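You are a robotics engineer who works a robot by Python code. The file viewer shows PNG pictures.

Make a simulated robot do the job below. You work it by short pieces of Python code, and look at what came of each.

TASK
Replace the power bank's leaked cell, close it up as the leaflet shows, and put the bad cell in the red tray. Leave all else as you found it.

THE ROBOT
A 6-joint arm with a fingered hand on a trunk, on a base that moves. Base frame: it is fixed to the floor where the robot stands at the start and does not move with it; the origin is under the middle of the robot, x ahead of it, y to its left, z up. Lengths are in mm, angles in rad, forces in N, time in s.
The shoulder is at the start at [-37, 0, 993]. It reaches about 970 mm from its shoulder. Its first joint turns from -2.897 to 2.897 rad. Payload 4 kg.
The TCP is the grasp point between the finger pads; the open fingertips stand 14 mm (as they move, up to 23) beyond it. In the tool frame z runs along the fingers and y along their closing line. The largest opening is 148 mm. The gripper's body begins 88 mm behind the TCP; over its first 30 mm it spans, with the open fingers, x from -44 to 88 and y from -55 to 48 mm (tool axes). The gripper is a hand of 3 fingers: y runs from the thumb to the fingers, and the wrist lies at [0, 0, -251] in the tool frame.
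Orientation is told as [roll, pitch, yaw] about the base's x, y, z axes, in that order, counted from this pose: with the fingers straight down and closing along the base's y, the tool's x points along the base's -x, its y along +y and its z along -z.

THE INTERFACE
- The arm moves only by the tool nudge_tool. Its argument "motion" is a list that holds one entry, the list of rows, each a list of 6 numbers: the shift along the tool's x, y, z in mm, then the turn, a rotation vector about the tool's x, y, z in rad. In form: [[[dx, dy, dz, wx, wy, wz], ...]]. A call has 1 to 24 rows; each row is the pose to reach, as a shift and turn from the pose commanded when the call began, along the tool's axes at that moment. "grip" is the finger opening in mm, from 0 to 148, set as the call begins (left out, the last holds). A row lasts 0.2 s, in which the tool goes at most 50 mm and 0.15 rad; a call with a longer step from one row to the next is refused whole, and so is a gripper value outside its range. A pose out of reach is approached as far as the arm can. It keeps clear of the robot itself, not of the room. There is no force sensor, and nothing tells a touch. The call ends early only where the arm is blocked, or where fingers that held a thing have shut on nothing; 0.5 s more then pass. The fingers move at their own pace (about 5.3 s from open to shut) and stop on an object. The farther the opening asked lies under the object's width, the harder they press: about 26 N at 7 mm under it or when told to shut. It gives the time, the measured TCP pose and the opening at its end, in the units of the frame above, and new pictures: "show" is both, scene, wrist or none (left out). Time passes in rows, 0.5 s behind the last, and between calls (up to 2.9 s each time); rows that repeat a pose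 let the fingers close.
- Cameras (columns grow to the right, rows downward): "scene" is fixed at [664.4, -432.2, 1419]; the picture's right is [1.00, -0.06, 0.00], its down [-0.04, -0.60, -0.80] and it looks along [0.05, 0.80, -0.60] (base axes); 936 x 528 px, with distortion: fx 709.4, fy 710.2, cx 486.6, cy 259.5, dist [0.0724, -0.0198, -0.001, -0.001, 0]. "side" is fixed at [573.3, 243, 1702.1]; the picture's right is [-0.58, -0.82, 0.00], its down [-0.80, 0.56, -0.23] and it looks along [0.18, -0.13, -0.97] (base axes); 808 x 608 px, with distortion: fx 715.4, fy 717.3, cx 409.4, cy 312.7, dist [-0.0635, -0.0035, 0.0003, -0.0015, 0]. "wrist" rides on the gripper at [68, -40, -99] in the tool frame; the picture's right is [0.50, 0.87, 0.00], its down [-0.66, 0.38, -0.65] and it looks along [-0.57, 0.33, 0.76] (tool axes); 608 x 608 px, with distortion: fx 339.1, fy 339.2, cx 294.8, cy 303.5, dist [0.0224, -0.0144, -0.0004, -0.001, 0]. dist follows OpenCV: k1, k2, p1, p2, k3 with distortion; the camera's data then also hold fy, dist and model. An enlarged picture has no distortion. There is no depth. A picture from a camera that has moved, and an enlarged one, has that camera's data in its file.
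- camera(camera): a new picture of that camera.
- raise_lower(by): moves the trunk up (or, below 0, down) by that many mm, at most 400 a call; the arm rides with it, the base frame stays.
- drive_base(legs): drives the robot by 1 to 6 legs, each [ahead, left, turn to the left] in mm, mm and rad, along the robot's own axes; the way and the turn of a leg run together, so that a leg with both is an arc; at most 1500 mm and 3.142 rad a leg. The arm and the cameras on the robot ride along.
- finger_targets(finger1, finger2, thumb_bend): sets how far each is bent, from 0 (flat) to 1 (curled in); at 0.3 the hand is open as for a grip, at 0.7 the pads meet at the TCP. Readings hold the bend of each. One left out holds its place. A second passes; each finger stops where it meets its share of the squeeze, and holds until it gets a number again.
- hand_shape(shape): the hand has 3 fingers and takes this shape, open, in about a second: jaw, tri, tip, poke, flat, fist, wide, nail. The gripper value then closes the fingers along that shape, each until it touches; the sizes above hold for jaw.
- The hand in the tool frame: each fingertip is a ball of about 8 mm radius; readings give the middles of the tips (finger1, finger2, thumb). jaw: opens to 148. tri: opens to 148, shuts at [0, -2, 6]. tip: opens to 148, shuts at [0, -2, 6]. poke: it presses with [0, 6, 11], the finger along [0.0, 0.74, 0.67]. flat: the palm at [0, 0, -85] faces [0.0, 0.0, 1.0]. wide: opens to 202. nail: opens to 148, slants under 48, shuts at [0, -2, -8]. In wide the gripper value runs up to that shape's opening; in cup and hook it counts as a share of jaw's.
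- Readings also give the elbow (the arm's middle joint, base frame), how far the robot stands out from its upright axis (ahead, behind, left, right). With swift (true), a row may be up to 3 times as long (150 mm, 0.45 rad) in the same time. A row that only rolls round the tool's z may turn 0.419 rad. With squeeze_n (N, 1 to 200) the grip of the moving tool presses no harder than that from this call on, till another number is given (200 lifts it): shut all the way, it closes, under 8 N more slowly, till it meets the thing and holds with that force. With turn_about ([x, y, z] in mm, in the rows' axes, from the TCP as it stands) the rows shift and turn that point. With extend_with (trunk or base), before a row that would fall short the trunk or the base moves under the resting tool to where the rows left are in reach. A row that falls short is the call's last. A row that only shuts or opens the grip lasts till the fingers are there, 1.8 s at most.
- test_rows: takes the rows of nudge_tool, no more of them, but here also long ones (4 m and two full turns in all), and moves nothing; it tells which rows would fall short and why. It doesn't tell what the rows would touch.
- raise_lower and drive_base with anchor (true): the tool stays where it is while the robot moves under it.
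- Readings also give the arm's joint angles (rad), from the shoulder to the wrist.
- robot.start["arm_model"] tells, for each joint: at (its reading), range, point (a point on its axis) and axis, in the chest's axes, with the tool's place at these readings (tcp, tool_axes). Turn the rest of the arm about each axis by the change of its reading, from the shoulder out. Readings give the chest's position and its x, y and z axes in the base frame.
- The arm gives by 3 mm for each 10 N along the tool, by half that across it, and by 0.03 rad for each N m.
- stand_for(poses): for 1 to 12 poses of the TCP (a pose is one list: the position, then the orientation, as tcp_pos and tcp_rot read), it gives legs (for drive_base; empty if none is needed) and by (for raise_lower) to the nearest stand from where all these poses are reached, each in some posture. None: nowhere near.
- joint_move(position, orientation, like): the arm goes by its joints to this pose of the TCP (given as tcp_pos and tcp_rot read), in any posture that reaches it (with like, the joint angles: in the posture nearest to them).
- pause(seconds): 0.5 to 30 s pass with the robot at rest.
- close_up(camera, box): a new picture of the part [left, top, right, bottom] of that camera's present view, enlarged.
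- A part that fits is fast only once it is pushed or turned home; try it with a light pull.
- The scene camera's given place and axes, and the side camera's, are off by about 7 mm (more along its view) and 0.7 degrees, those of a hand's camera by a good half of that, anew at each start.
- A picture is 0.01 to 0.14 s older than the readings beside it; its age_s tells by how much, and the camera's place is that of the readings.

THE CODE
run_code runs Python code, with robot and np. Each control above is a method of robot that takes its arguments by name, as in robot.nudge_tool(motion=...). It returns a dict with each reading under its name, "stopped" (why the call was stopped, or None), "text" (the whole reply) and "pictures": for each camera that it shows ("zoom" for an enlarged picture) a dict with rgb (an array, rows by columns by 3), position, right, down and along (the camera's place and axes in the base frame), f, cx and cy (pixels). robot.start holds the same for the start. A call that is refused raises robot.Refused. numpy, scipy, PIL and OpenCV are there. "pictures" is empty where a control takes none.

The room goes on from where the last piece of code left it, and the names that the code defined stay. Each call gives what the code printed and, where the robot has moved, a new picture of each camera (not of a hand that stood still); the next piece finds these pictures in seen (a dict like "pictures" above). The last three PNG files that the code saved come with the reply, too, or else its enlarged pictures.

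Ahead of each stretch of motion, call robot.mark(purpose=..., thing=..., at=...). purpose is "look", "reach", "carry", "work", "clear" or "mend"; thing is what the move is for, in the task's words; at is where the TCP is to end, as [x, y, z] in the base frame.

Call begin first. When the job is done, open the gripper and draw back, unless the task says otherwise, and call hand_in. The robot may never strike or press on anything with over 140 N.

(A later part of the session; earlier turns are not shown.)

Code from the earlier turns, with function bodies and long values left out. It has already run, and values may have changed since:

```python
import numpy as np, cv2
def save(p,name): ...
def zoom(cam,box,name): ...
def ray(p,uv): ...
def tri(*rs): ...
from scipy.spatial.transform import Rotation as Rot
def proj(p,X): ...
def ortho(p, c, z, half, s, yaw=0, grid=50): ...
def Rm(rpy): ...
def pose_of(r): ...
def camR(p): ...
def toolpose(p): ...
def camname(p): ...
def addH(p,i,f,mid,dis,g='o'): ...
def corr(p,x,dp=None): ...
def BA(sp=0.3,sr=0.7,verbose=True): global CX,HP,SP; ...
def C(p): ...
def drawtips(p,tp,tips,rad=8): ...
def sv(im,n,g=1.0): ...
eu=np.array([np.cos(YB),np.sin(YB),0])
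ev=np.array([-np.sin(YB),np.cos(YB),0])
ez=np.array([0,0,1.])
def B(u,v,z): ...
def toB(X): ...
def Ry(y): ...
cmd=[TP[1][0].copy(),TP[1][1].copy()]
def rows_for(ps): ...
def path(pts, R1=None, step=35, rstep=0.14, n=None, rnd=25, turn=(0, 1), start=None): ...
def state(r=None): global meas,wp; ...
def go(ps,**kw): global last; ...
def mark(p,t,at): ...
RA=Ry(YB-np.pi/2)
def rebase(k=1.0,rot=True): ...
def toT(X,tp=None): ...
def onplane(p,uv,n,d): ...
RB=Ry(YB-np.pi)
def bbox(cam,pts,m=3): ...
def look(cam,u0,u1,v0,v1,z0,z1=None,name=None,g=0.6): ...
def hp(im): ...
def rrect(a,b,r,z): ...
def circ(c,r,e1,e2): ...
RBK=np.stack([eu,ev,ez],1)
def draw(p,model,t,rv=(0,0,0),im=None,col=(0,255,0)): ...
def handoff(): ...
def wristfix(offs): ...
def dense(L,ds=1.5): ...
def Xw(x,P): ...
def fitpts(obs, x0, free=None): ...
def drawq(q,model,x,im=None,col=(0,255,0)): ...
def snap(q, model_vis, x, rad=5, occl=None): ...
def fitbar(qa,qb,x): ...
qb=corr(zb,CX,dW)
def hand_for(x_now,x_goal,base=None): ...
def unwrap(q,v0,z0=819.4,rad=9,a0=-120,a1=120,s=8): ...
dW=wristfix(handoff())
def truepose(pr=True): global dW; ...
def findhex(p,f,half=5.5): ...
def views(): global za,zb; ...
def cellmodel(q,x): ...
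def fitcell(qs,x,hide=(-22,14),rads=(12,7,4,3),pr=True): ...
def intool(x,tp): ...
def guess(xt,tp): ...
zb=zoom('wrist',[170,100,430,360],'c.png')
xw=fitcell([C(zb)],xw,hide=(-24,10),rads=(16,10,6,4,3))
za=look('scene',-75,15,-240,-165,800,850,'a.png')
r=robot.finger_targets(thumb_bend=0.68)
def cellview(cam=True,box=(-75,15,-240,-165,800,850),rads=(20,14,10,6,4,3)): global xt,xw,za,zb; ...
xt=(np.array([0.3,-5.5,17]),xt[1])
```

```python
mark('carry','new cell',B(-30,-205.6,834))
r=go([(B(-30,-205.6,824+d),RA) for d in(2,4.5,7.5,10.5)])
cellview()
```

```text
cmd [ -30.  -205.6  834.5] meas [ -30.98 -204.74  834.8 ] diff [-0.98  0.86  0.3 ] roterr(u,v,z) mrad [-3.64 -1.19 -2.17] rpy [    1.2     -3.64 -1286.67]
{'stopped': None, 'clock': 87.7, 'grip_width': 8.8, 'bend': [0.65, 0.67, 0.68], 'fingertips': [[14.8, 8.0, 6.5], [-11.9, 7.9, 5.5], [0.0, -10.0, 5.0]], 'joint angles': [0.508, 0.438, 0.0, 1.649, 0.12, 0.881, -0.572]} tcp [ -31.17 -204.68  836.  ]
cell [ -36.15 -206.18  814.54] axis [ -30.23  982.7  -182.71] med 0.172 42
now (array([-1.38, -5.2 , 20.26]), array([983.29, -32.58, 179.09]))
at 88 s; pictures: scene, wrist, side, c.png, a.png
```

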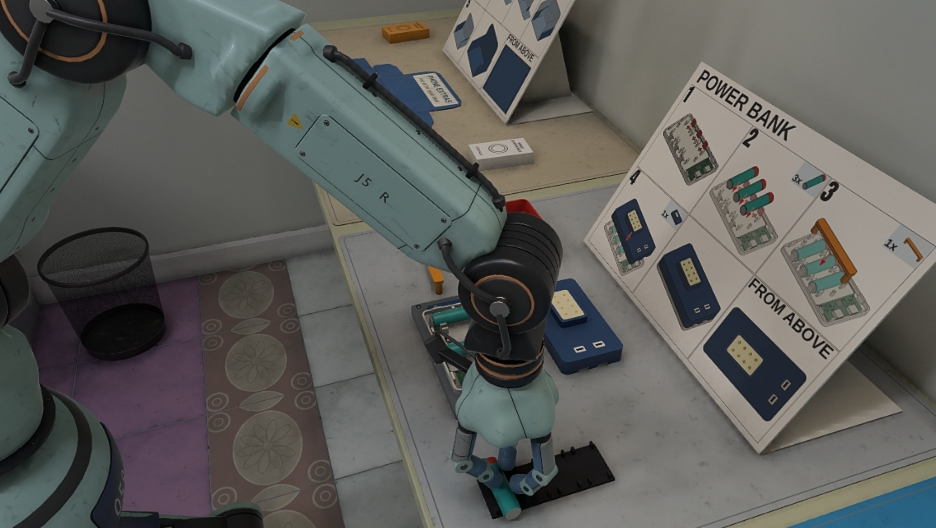

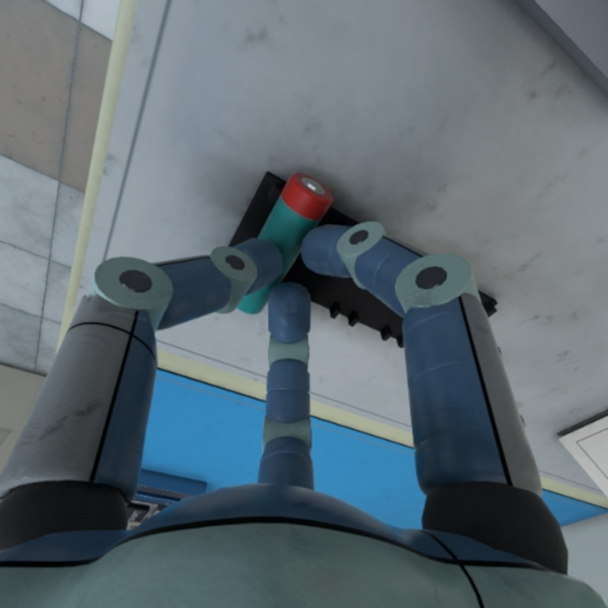

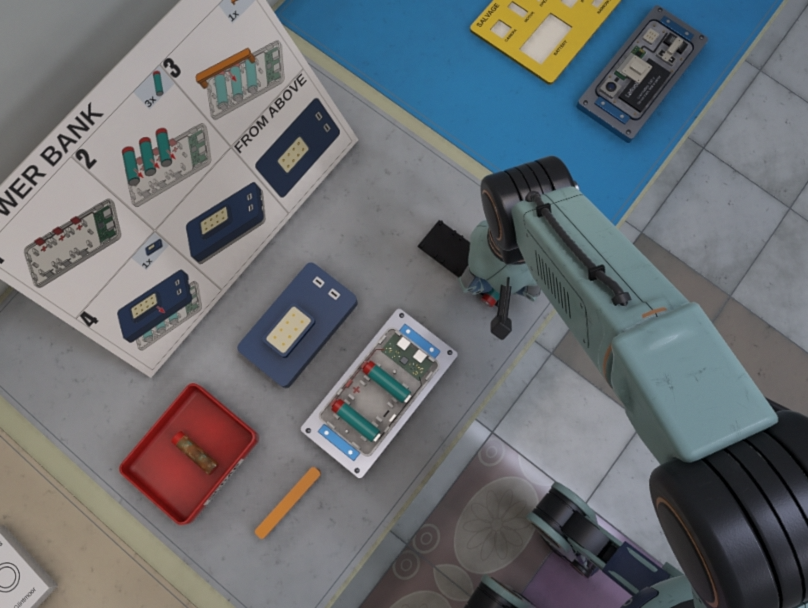

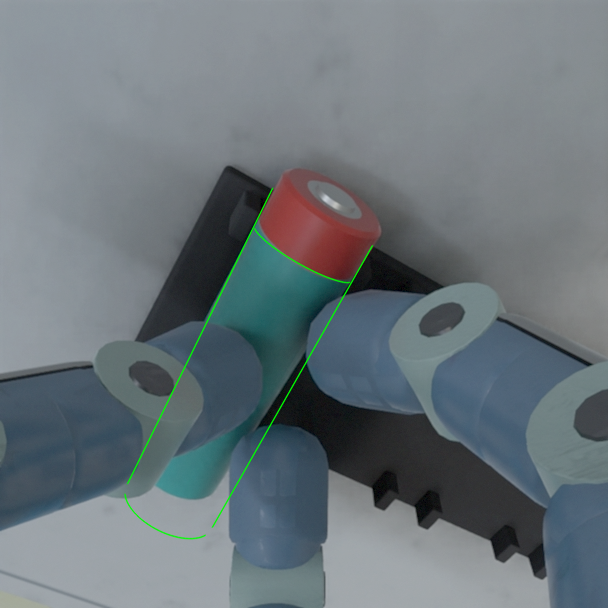

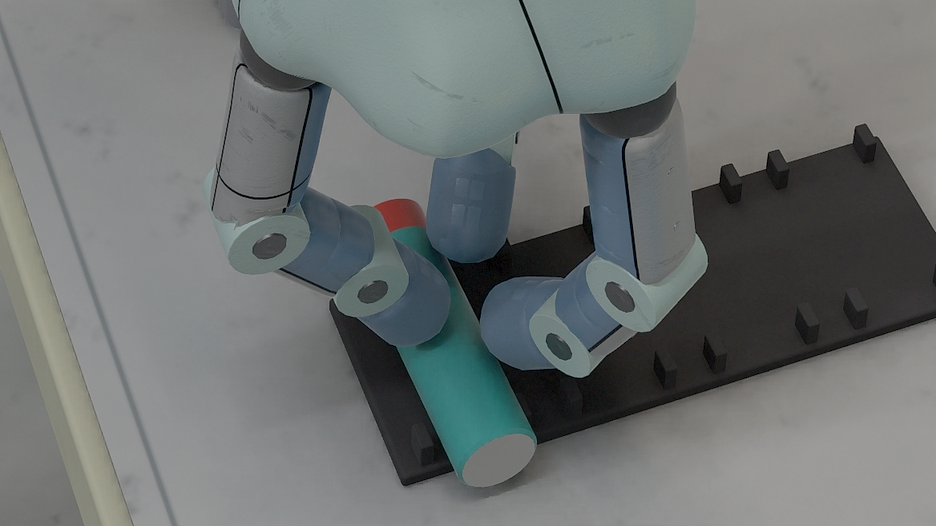

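```python
mark('mend','new cell',B(-25,-205.6,822))
r=go([(B(-29,-205.8,836.5),RA),(B(-27,-205.8,838),RA),(B(-25,-205.8,838),RA)],grip=24)
r=robot.finger_targets(finger1=0.682,finger2=0.682,thumb_bend=0.585);state(r)
xt=(np.array([0,-10,29.5]),np.array([1000,-3,-17.]));cellview()
```

```text
cmd [ -25.  -205.8  838. ] meas [ -24.18 -207.11  838.98] diff [ 0.82 -1.31  0.98] roterr(u,v,z) mrad [-4.7  -1.55 -1.64] rpy [    1.55    -4.69 -1286.14]
{'stopped': None, 'clock': 88.8, 'grip_width': 24.5, 'bend': [0.63, 0.64, 0.63], 'fingertips': [[17.9, 8.5, 6.6], [-17.9, 9.7, 6.0], [-0.6, -19.0, 6.6]], 'joint angles': [0.504, 0.443, 0.0, 1.625, 0.119, 0.897, -0.565]} tcp [ -25.41 -204.92  837.9 ]
cmd [ -25.  -205.8  838. ] meas [ -24.16 -207.21  839.01] diff [ 0.84 -1.41  1.01] roterr(u,v,z) mrad [-4.79 -1.92 -1.51] rpy [    1.93    -4.79 -1286.01]
{'stopped': None, 'clock': 89.8, 'grip_width': 23.6, 'bend': [0.67, 0.68, 0.58], 'fingertips': [[11.0, 5.9, 6.0], [-11.4, 6.3, 6.1], [1.0, -30.6, 6.6]], 'joint angles': [0.504, 0.443, 0.0, 1.625, 0.119, 0.897, -0.565]} tcp [ -25.46 -205.11  838.  ]
cell [ -34.84 -207.63  809.22] axis [-33.83 999.29  16.6 ] med 0.013 67
now (array([ -0.3 , -10.73,  29.77]), array([999.15, -35.3 , -21.46]))
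at 90 s; pictures: scene, wrist, side, c.png, a.png
```

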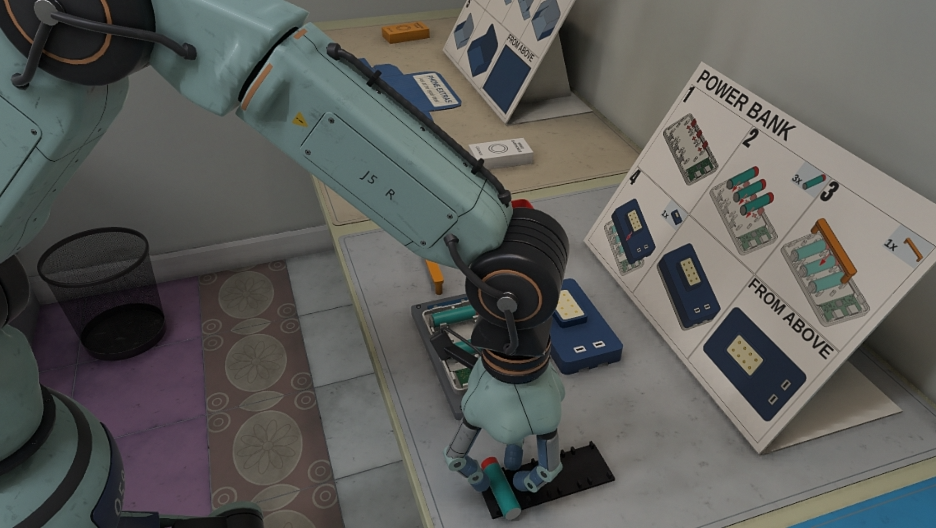

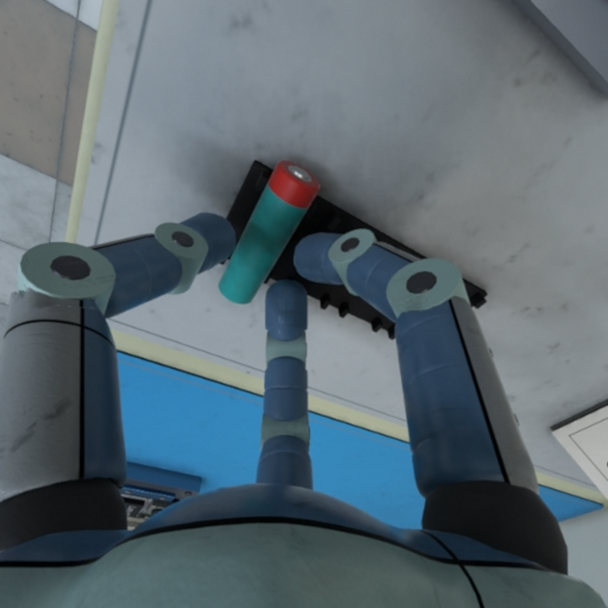

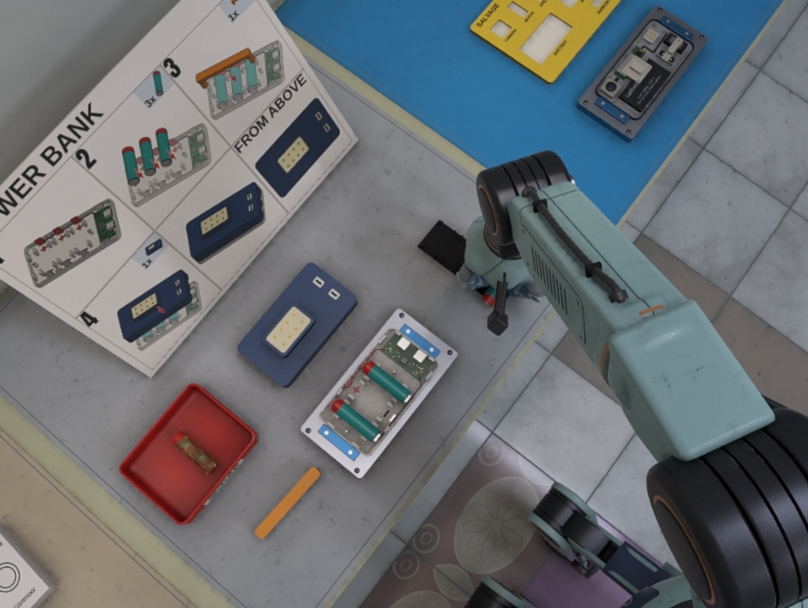

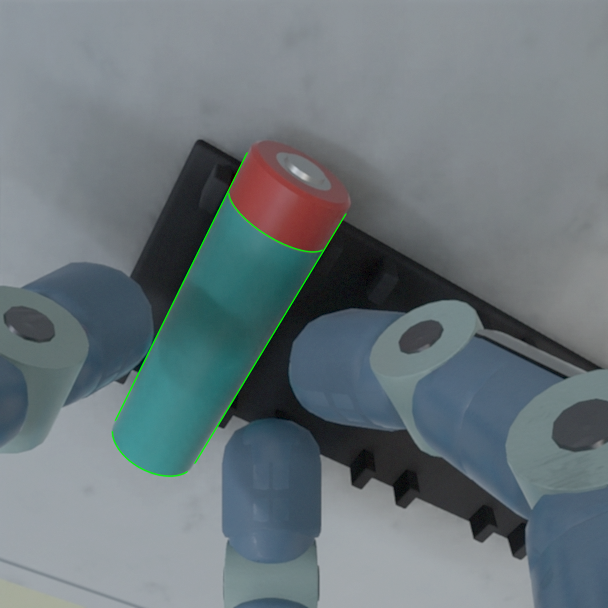

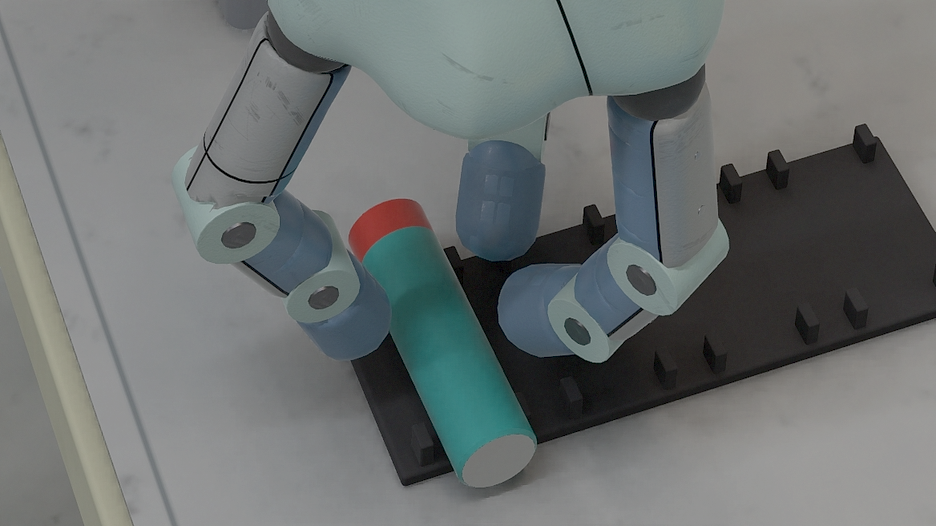

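```python
r=go(path([B(-25,-205.2,820.5)],RA,n=4),squeeze_n=6)
xt=(np.array([-0.8,-10.5,13.6]),xt[1]);cellview();save(zb,'b.png')
r=robot.finger_targets(finger1=0.72,finger2=0.72,thumb_bend=0.66);state(r)
cellview()
```

```text
cmd [ -25.  -205.2  820.5] meas [ -24.49 -205.83  822.18] diff [ 0.51 -0.63  1.68] roterr(u,v,z) mrad [-5.27 -0.5   0.61] rpy [    0.5     -5.27 -1283.89]
{'stopped': None, 'clock': 91.1, 'grip_width': 22.0, 'bend': [0.68, 0.68, 0.58], 'fingertips': [[10.7, 5.4, 5.6], [-10.1, 5.9, 5.0], [1.0, -30.6, 6.6]], 'joint angles': [0.501, 0.469, 0.0, 1.635, 0.122, 0.86, -0.569]} tcp [ -25.52 -205.3   820.9 ]
cell [ -35.66 -206.14  809.05] axis [-33.97 999.33  13.66] med 0.037 67
now (array([ -0.24, -11.18,  13.13]), array([999.26, -33.35, -18.94]))
cmd [ -25.  -205.2  820.5] meas [ -24.94 -205.56  821.99] diff [ 0.06 -0.36  1.49] roterr(u,v,z) mrad [-4.9   1.06 -2.19] rpy [   -1.05    -4.9  -1286.68]
{'stopped': None, 'clock': 92.4, 'grip_width': 16.5, 'bend': [0.71, 0.7, 0.63], 'fingertips': [[5.5, 4.5, 5.0], [-7.2, 3.5, 5.2], [0.7, -26.9, 9.4]], 'joint angles': [0.501, 0.469, 0.0, 1.634, 0.119, 0.864, -0.565]} tcp [ -26.03 -205.26  821.  ]
cell [ -36.56 -205.94  809.29] axis [ -3.61 999.89  14.15] med 0.034 67
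now (array([ -0.35, -11.61,  12.72]), array([999.8 ,  -5.82, -19.04]))
at 92 s; pictures: scene, wrist, side, b.png, c.png, a.png
```

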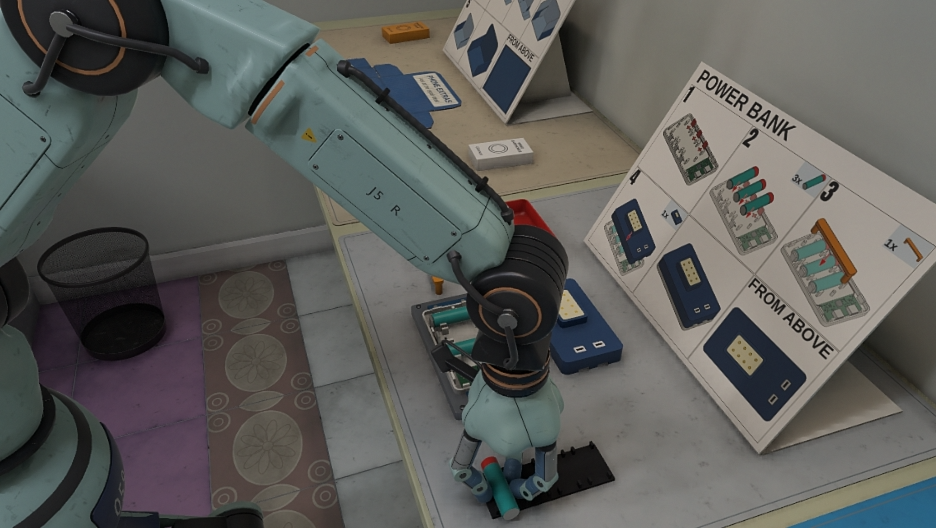

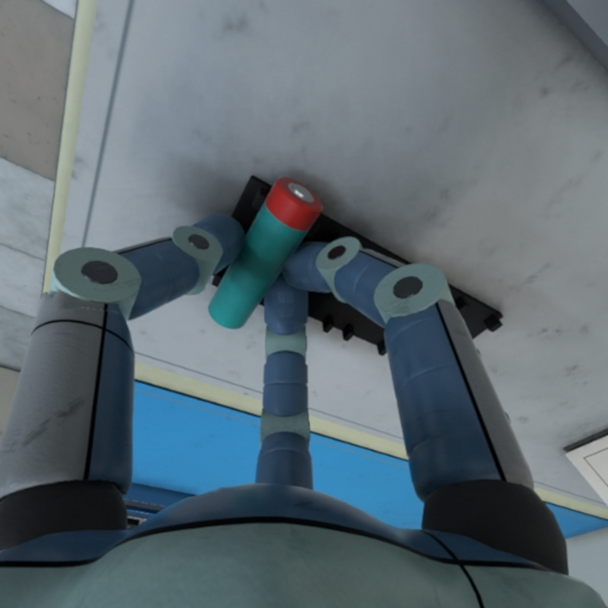

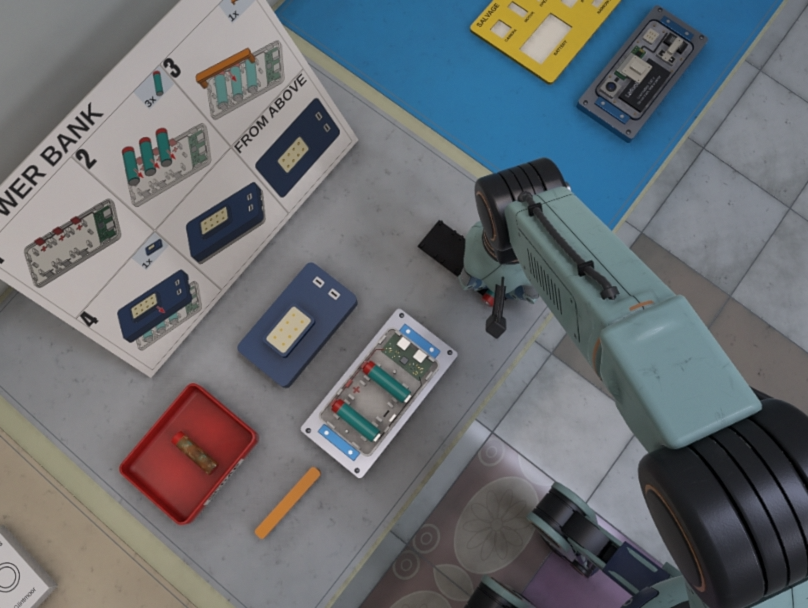

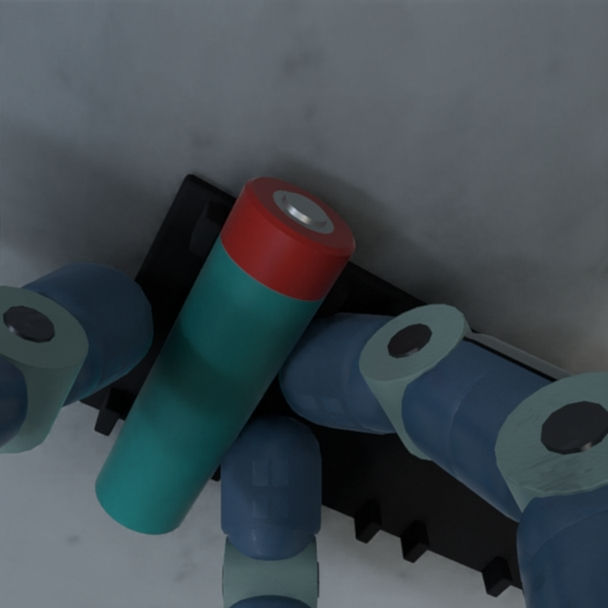

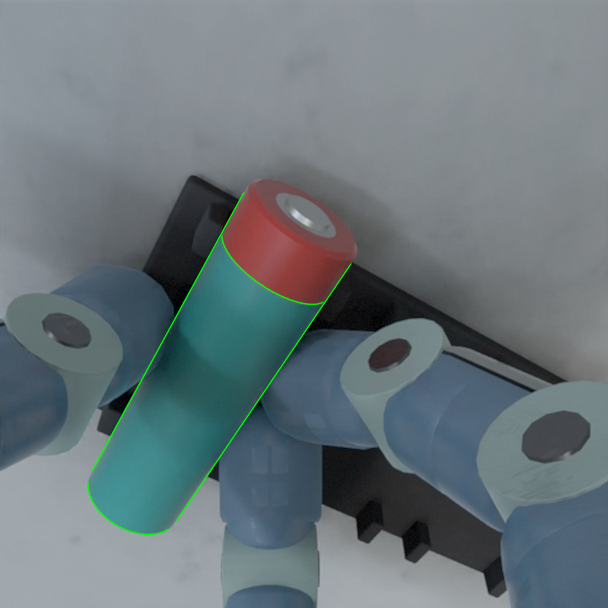

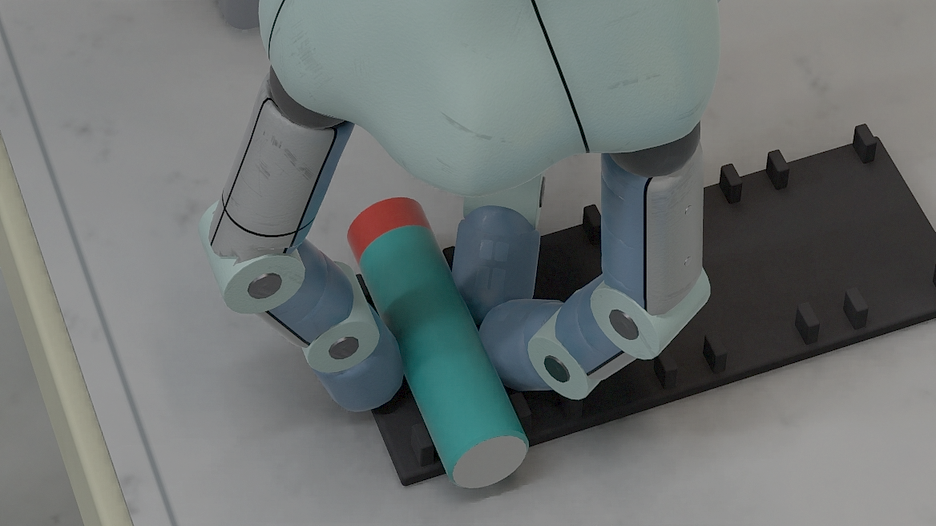

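```python
mark('carry','new cell',B(-24,-205.2,832))
r=go([(B(-24.3,-205.2,822),RA),(B(-24,-205.2,824),RA),(B(-24,-205.2,827.5),RA),(B(-24,-205.2,831),RA)])
cellview()
```

```text
cmd [ -24.  -205.2  831. ] meas [ -23.68 -205.97  832.07] diff [ 0.32 -0.77  1.07] roterr(u,v,z) mrad [-6.57 -2.89 -0.28] rpy [    2.89    -6.57 -1284.78]
{'stopped': None, 'clock': 93.5, 'grip_width': 15.7, 'bend': [0.7, 0.7, 0.63], 'fingertips': [[6.4, 4.6, 4.4], [-6.7, 5.1, 5.0], [0.0, -25.0, 8.2]], 'joint angles': [0.503, 0.457, 0.0, 1.625, 0.12, 0.883, -0.567]} tcp [ -23.28 -205.86  830.9 ]
cell [ -33.85 -206.31  819.59] axis [ -8.52 999.87  14.03] med 0.039 67
now (array([ -0.26, -10.2 ,  12.45]), array([999.75,  -8.75, -20.62]))
at 94 s; pictures: scene, wrist, side, c.png, a.png
```

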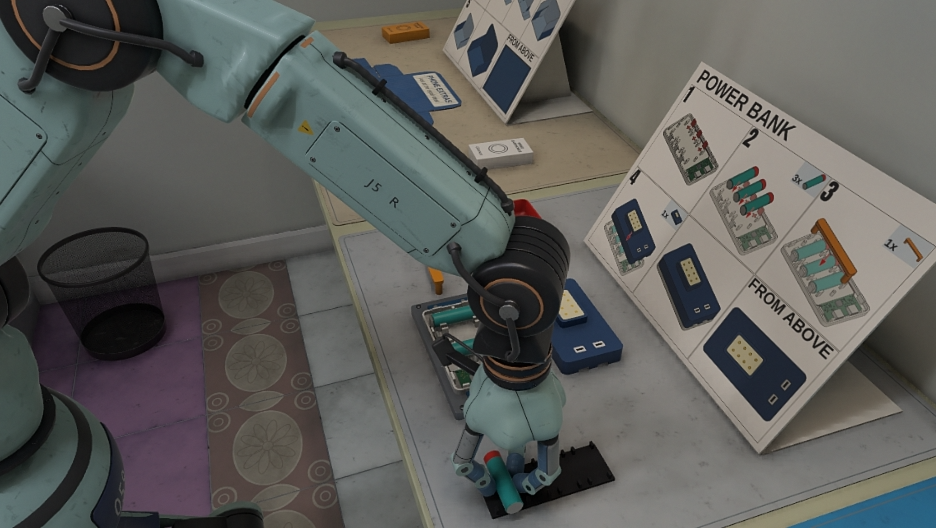

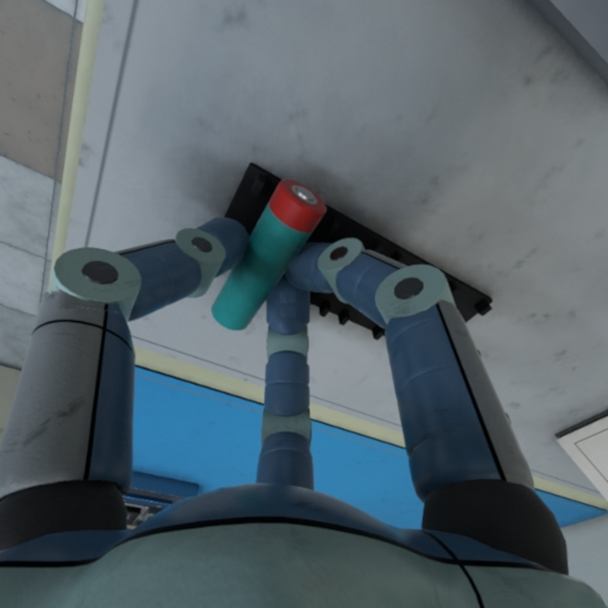

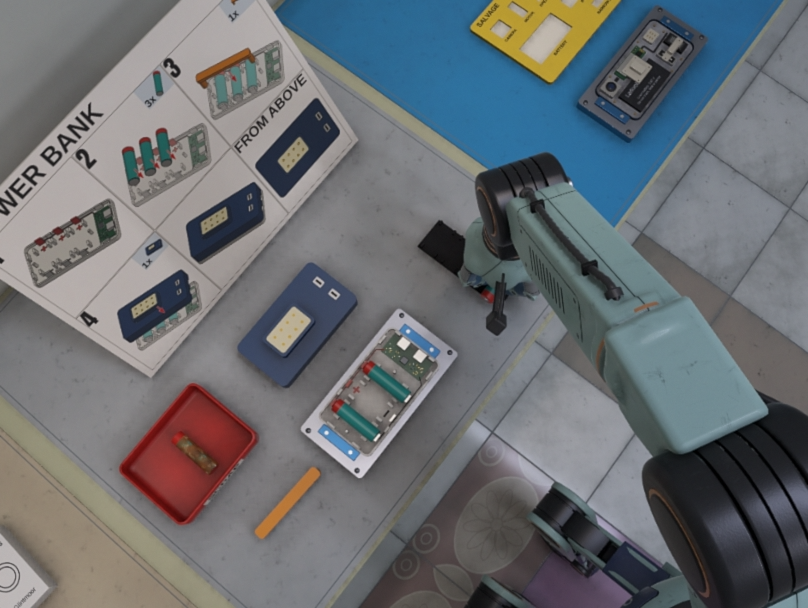

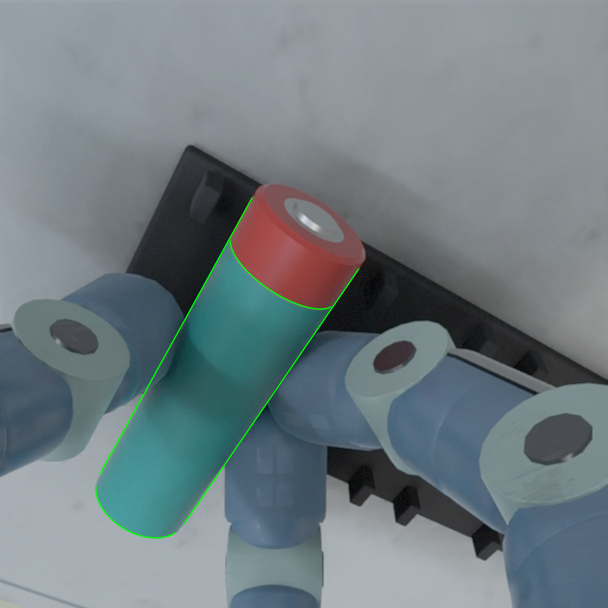

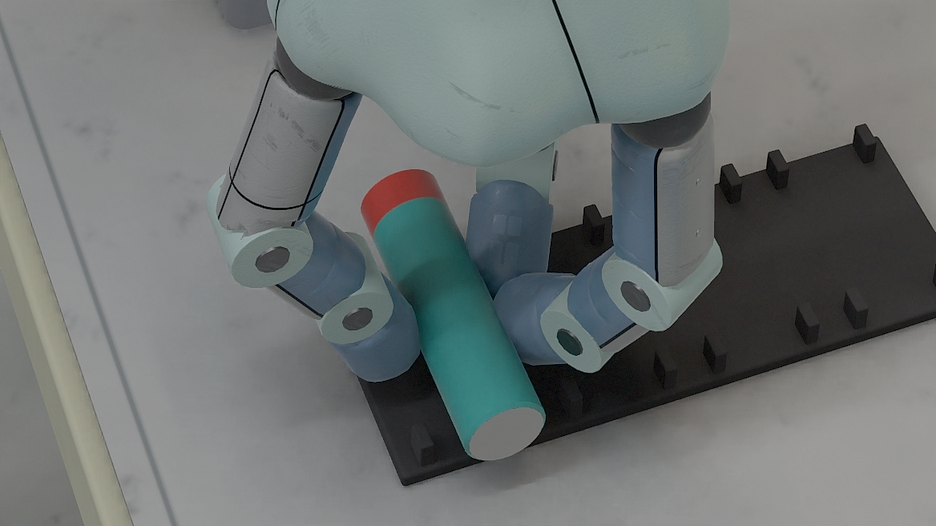

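```python
RC1=Rot.from_rotvec(eu*0.1).as_matrix()@Rot.from_rotvec(ez*-0.006).as_matrix()@Rot.from_rotvec(ev*0.006).as_matrix()@RB
print('thumb dz',(RC1@[0,-1,0])[2],'axis',RBK.T@RC1@xt[1])
def tcp_for(c,R=None): return B(*c)-(RC1 if R is None else R)@xt[0]
mark('carry','new cell',tcp_for((-0.6,17,827)))
ps=path([B(-24,-205.2,872),tcp_for((-0.6,17,862)),tcp_for((-0.6,17,840))],RC1,step=30,rnd=20,turn=(0.04,0.95));print(len(ps))
r=go(ps)
def bayview():
    global zb,za,xw,xt,tp,qb
    tp=truepose()
    zb=zoom('wrist',[170,100,430,360],'c.png');qb=corr(zb,CX,dW)
    xw=fitcell([qb],guess(xt,tp),hide=(-24,10),rads=(14,10,6,4,3));xt=intool(xw,tp);print('in tool',xt)
    im=drawq(qb,cellmodel(qb,xw),xw)
    for v in(47.0,-13.6):
        x=np.array([-0.7,v,819.4,0,0,0]);drawq(qb,cellmodel(qb,x)[:3],x,im,(255,255,0))
    sv(im,'c.png')
    za=look('scene',-45,45,-25,60,815,850);sv(drawq(C(za),cellmodel(C(za),xw),xw),'a.png')
bayview()
```

```text
thumb dz 0.09983161965071953 axis [999.89   1.28  14.82]
15
cmd [ -0.32   5.61 851.37] meas [ -0.27   6.26 853.29] diff [0.05 0.65 1.92] roterr(u,v,z) mrad [-5.37  0.41  1.54] rpy [  -94.63    -6.96 -2859.16]
{'stopped': None, 'clock': 96.9, 'grip_width': 15.6, 'bend': [0.7, 0.7, 0.63], 'fingertips': [[6.4, 4.6, 4.4], [-6.7, 5.1, 5.0], [0.0, -25.0, 8.2]], 'joint angles': [0.133, 0.337, 0.0, 1.737, 0.155, 0.892, 1.349]} tcp [ -0.14   6.97 851.1 ]
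true [  0.22   5.96 852.13] true-cmd [0.54 0.35 0.76] 3
cell [ -1.44  16.94 838.79] axis [999.95   0.3   -9.68] med 0.042 66
in tool (array([-1.62, -9.66, 14.33]), array([999.99,  -3.78,   3.93]))
at 97 s; pictures: scene, wrist, side, c.png, a.png
```

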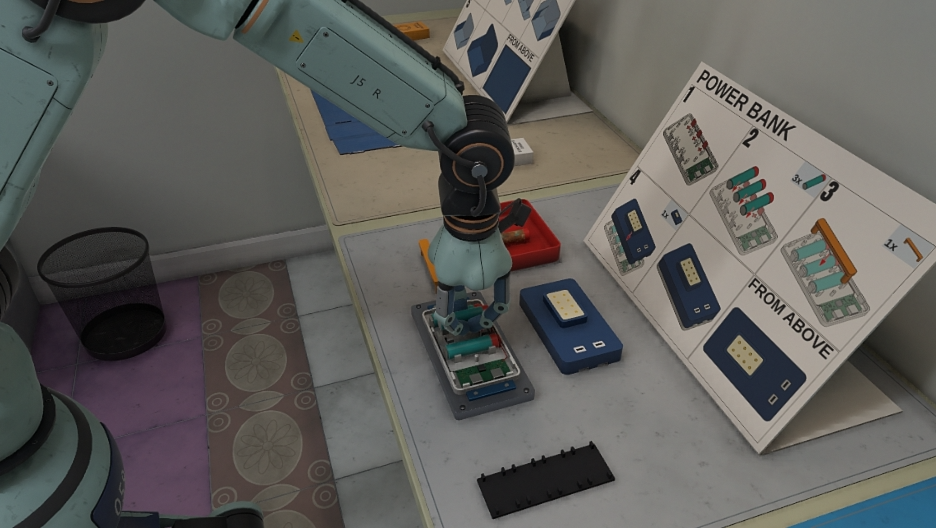

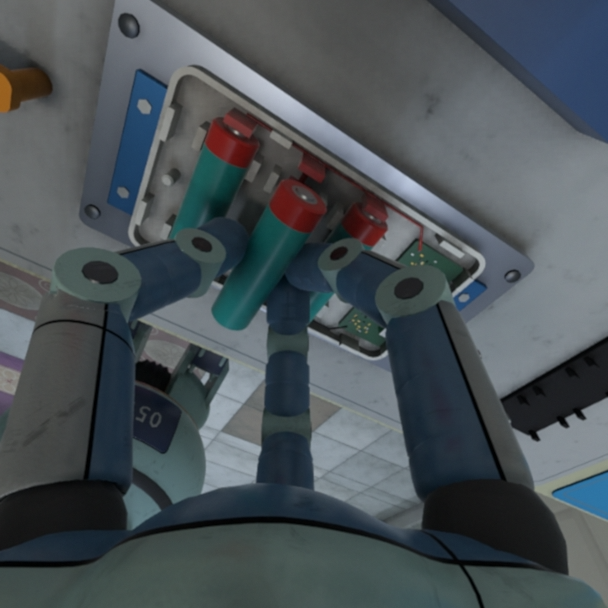

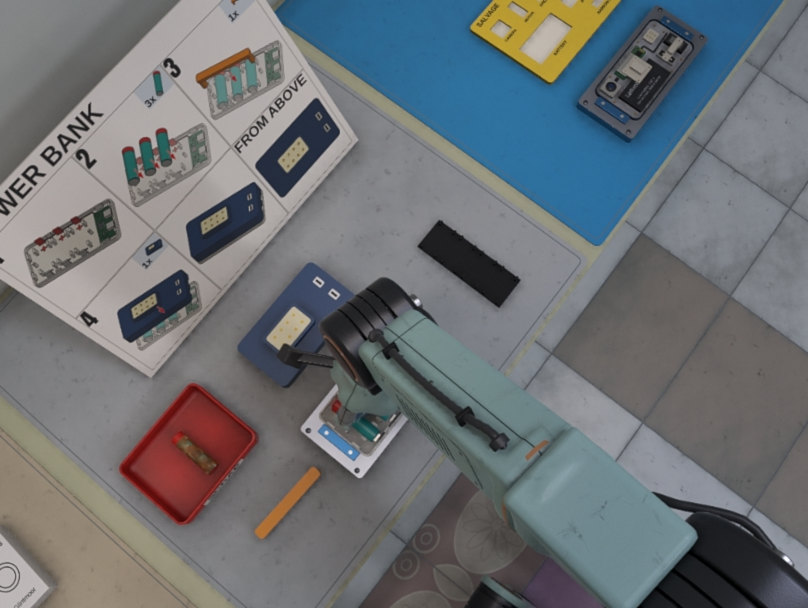

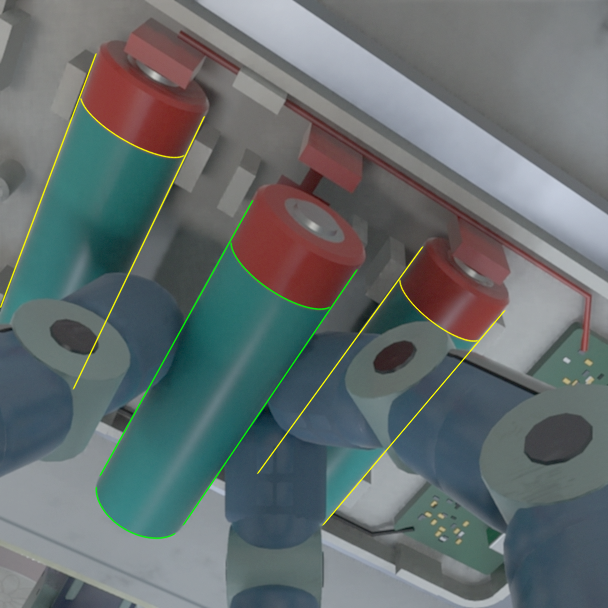

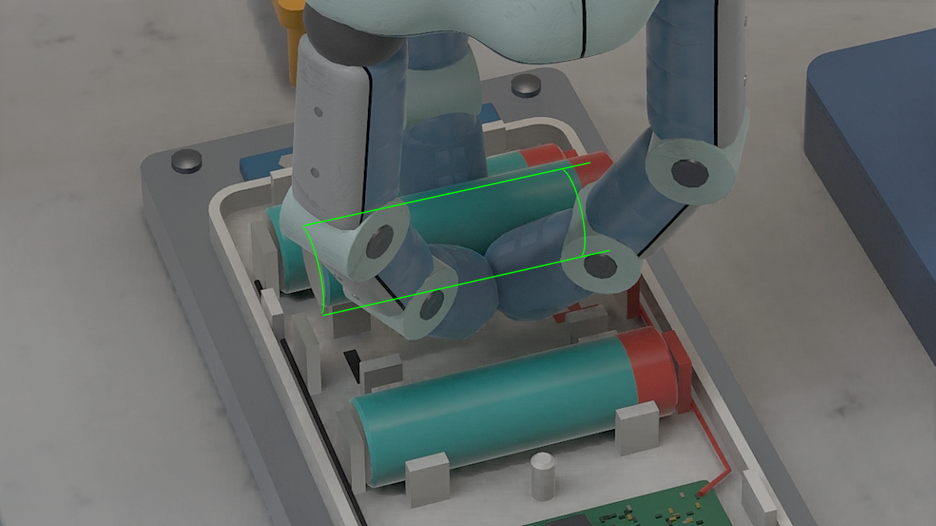

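```python
xt=(np.array([-0.26,-10.2,12.45]),np.array([999.75,-7,-12.]))
xg=guess(xt,tp);print(xg)
zl=look('scene',-42,-15,-15,25,815,848);q=C(zl);im=drawq(q,cellmodel(q,xg),xg)
for v in(47.0,-13.6,17):x=np.array([-0.7,v,819.4,0,0,0]);drawq(q,cellmodel(q,x),x,im,(255,255,0))
sv(im,'a.png')
zr=look('scene',15,42,-15,25,815,848);q=C(zr);im=drawq(q,cellmodel(q,xg),xg)
for v in(47.0,-13.6,17):x=np.array([-0.7,v,819.4,0,0,0]);drawq(q,cellmodel(q,x),x,im,(255,255,0))
sv(im,'b.png')
```

```text
[ -0.07  17.29 840.7    0.    -0.01   0.  ]
at 97 s; pictures: a.png, b.png
```

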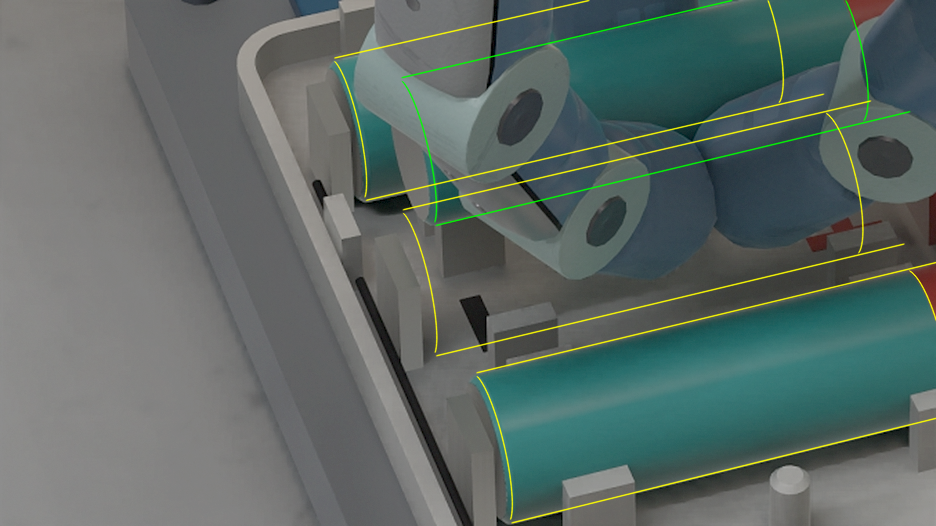

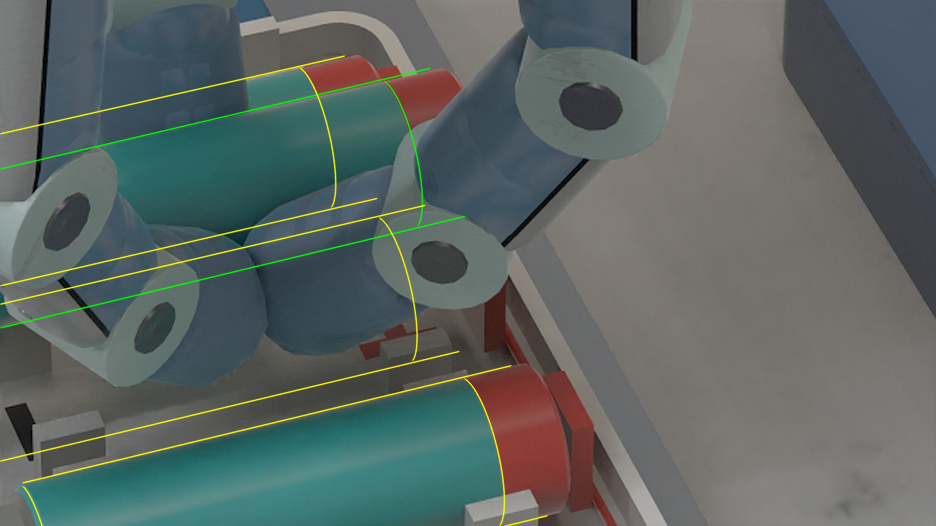

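```python
t=cmd[0]-0.15*eu-0.3*ev
mark('carry','new cell',t-13.9*ez)
r=go([(t-d*ez,RC1) for d in(4,8.5,12,13.9)])
tp=truepose();xg=guess(xt,tp);print(xg)
zb=zoom('wrist',[170,100,430,360],'c.png');qb=corr(zb,CX,dW);sv(drawq(qb,cellmodel(qb,xg),xg),'c.png')
za=look('scene',-45,45,-25,60,815,840);sv(drawq(C(za),cellmodel(C(za),xg),xg),'a.png')
```

```text
cmd [ -0.47   5.31 837.47] meas [  0.12   5.15 839.36] diff [ 0.59 -0.15  1.89] roterr(u,v,z) mrad [-4.42 -1.04  3.  ] rpy [  -95.59    -5.51 -2857.69]
{'stopped': None, 'clock': 97.9, 'grip_width': 15.4, 'bend': [0.7, 0.7, 0.63], 'fingertips': [[6.4, 4.6, 4.4], [-6.7, 5.1, 5.0], [0.0, -25.0, 8.2]], 'joint angles': [0.133, 0.358, 0.0, 1.749, 0.161, 0.86, 1.34]} tcp [ -0.72   6.41 838.5 ]
true [ -0.15   5.57 838.81] true-cmd [0.32 0.26 1.34] 3
[ -0.44  16.92 827.4    0.    -0.01   0.  ]
at 98 s; pictures: scene, wrist, side, c.png, a.png
```

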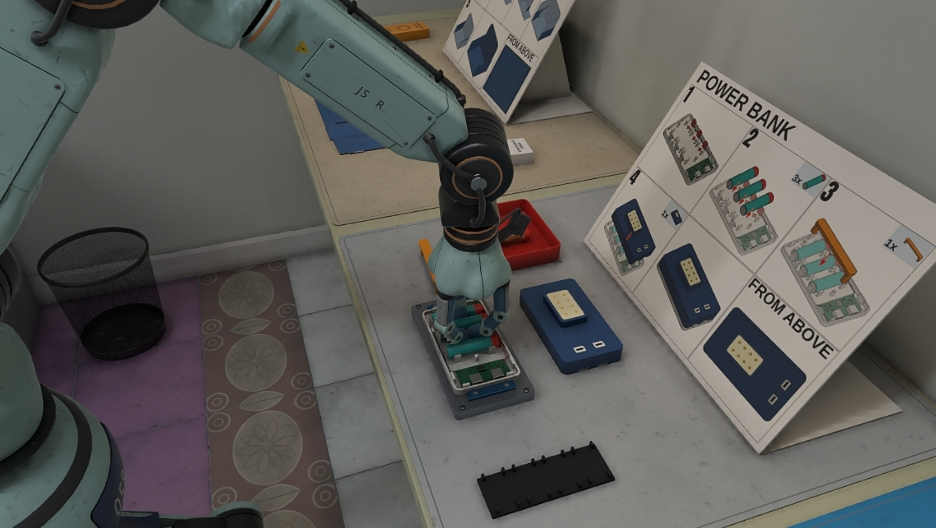

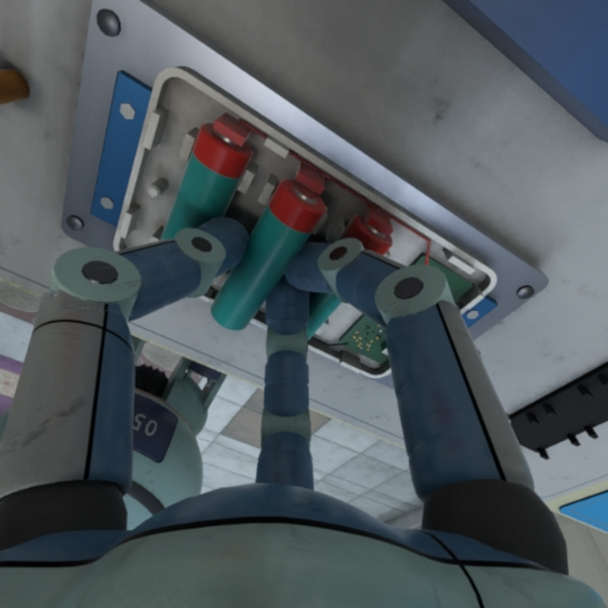

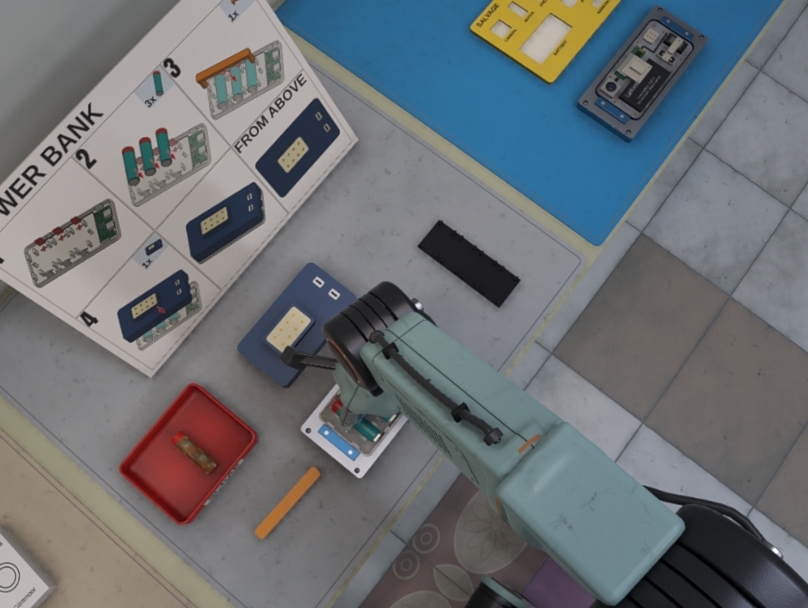

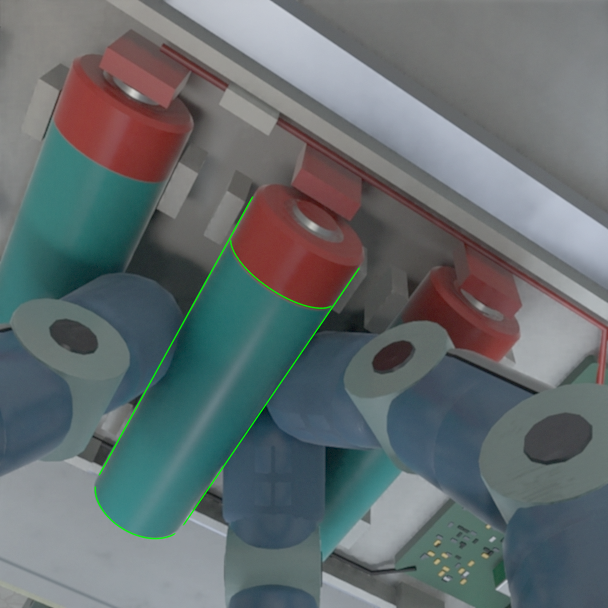

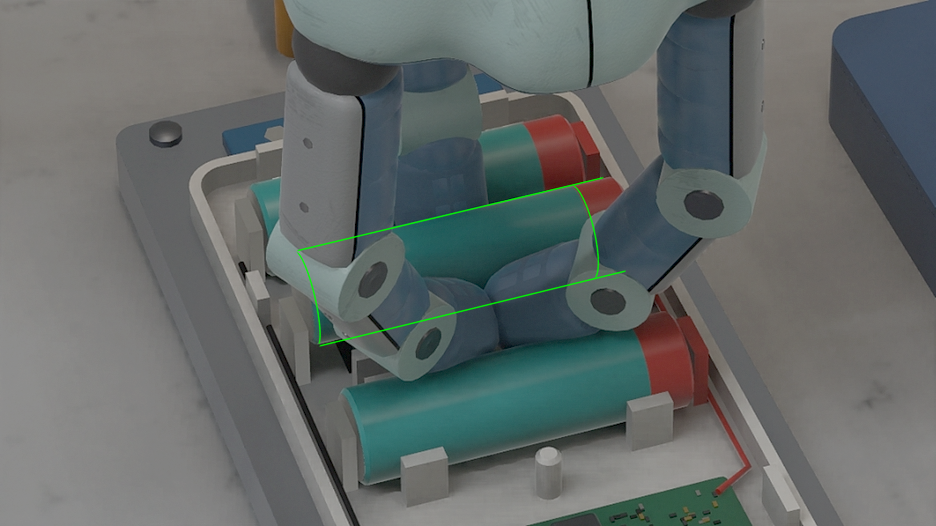

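```python
mark('clear','new cell',cmd[0])
r=robot.finger_targets(thumb_bend=0.595);state(r)
def seatview():
    global tp,zb,za,qb
    tp=truepose();xg=np.array([-0.5,17,819.4,0,0,0])
    zb=zoom('wrist',[170,100,430,360],'c.png');qb=corr(zb,CX,dW);sv(drawq(qb,cellmodel(qb,xg),xg),'c.png')
    za=look('scene',-45,45,-25,60,815,840);sv(drawq(C(za),cellmodel(C(za),xg),xg),'a.png')
seatview()
```

```text
cmd [ -0.47   5.31 837.47] meas [  0.02   4.53 838.79] diff [ 0.5  -0.78  1.32] roterr(u,v,z) mrad [-3.7  -0.31  2.57] rpy [  -96.3     -6.25 -2858.12]
{'stopped': None, 'clock': 99.0, 'grip_width': 17.6, 'bend': [0.71, 0.7, 0.59], 'fingertips': [[5.2, 3.2, 4.1], [-6.9, 2.8, 5.4], [-0.2, -29.2, 5.5]], 'joint angles': [0.136, 0.358, 0.0, 1.749, 0.161, 0.862, 1.337]} tcp [ -1.68   4.2  839.8 ]
true [ -0.17   3.31 838.92] true-cmd [ 0.31 -1.99  1.45] 3
at 99 s; pictures: scene, wrist, side, c.png, a.png
```

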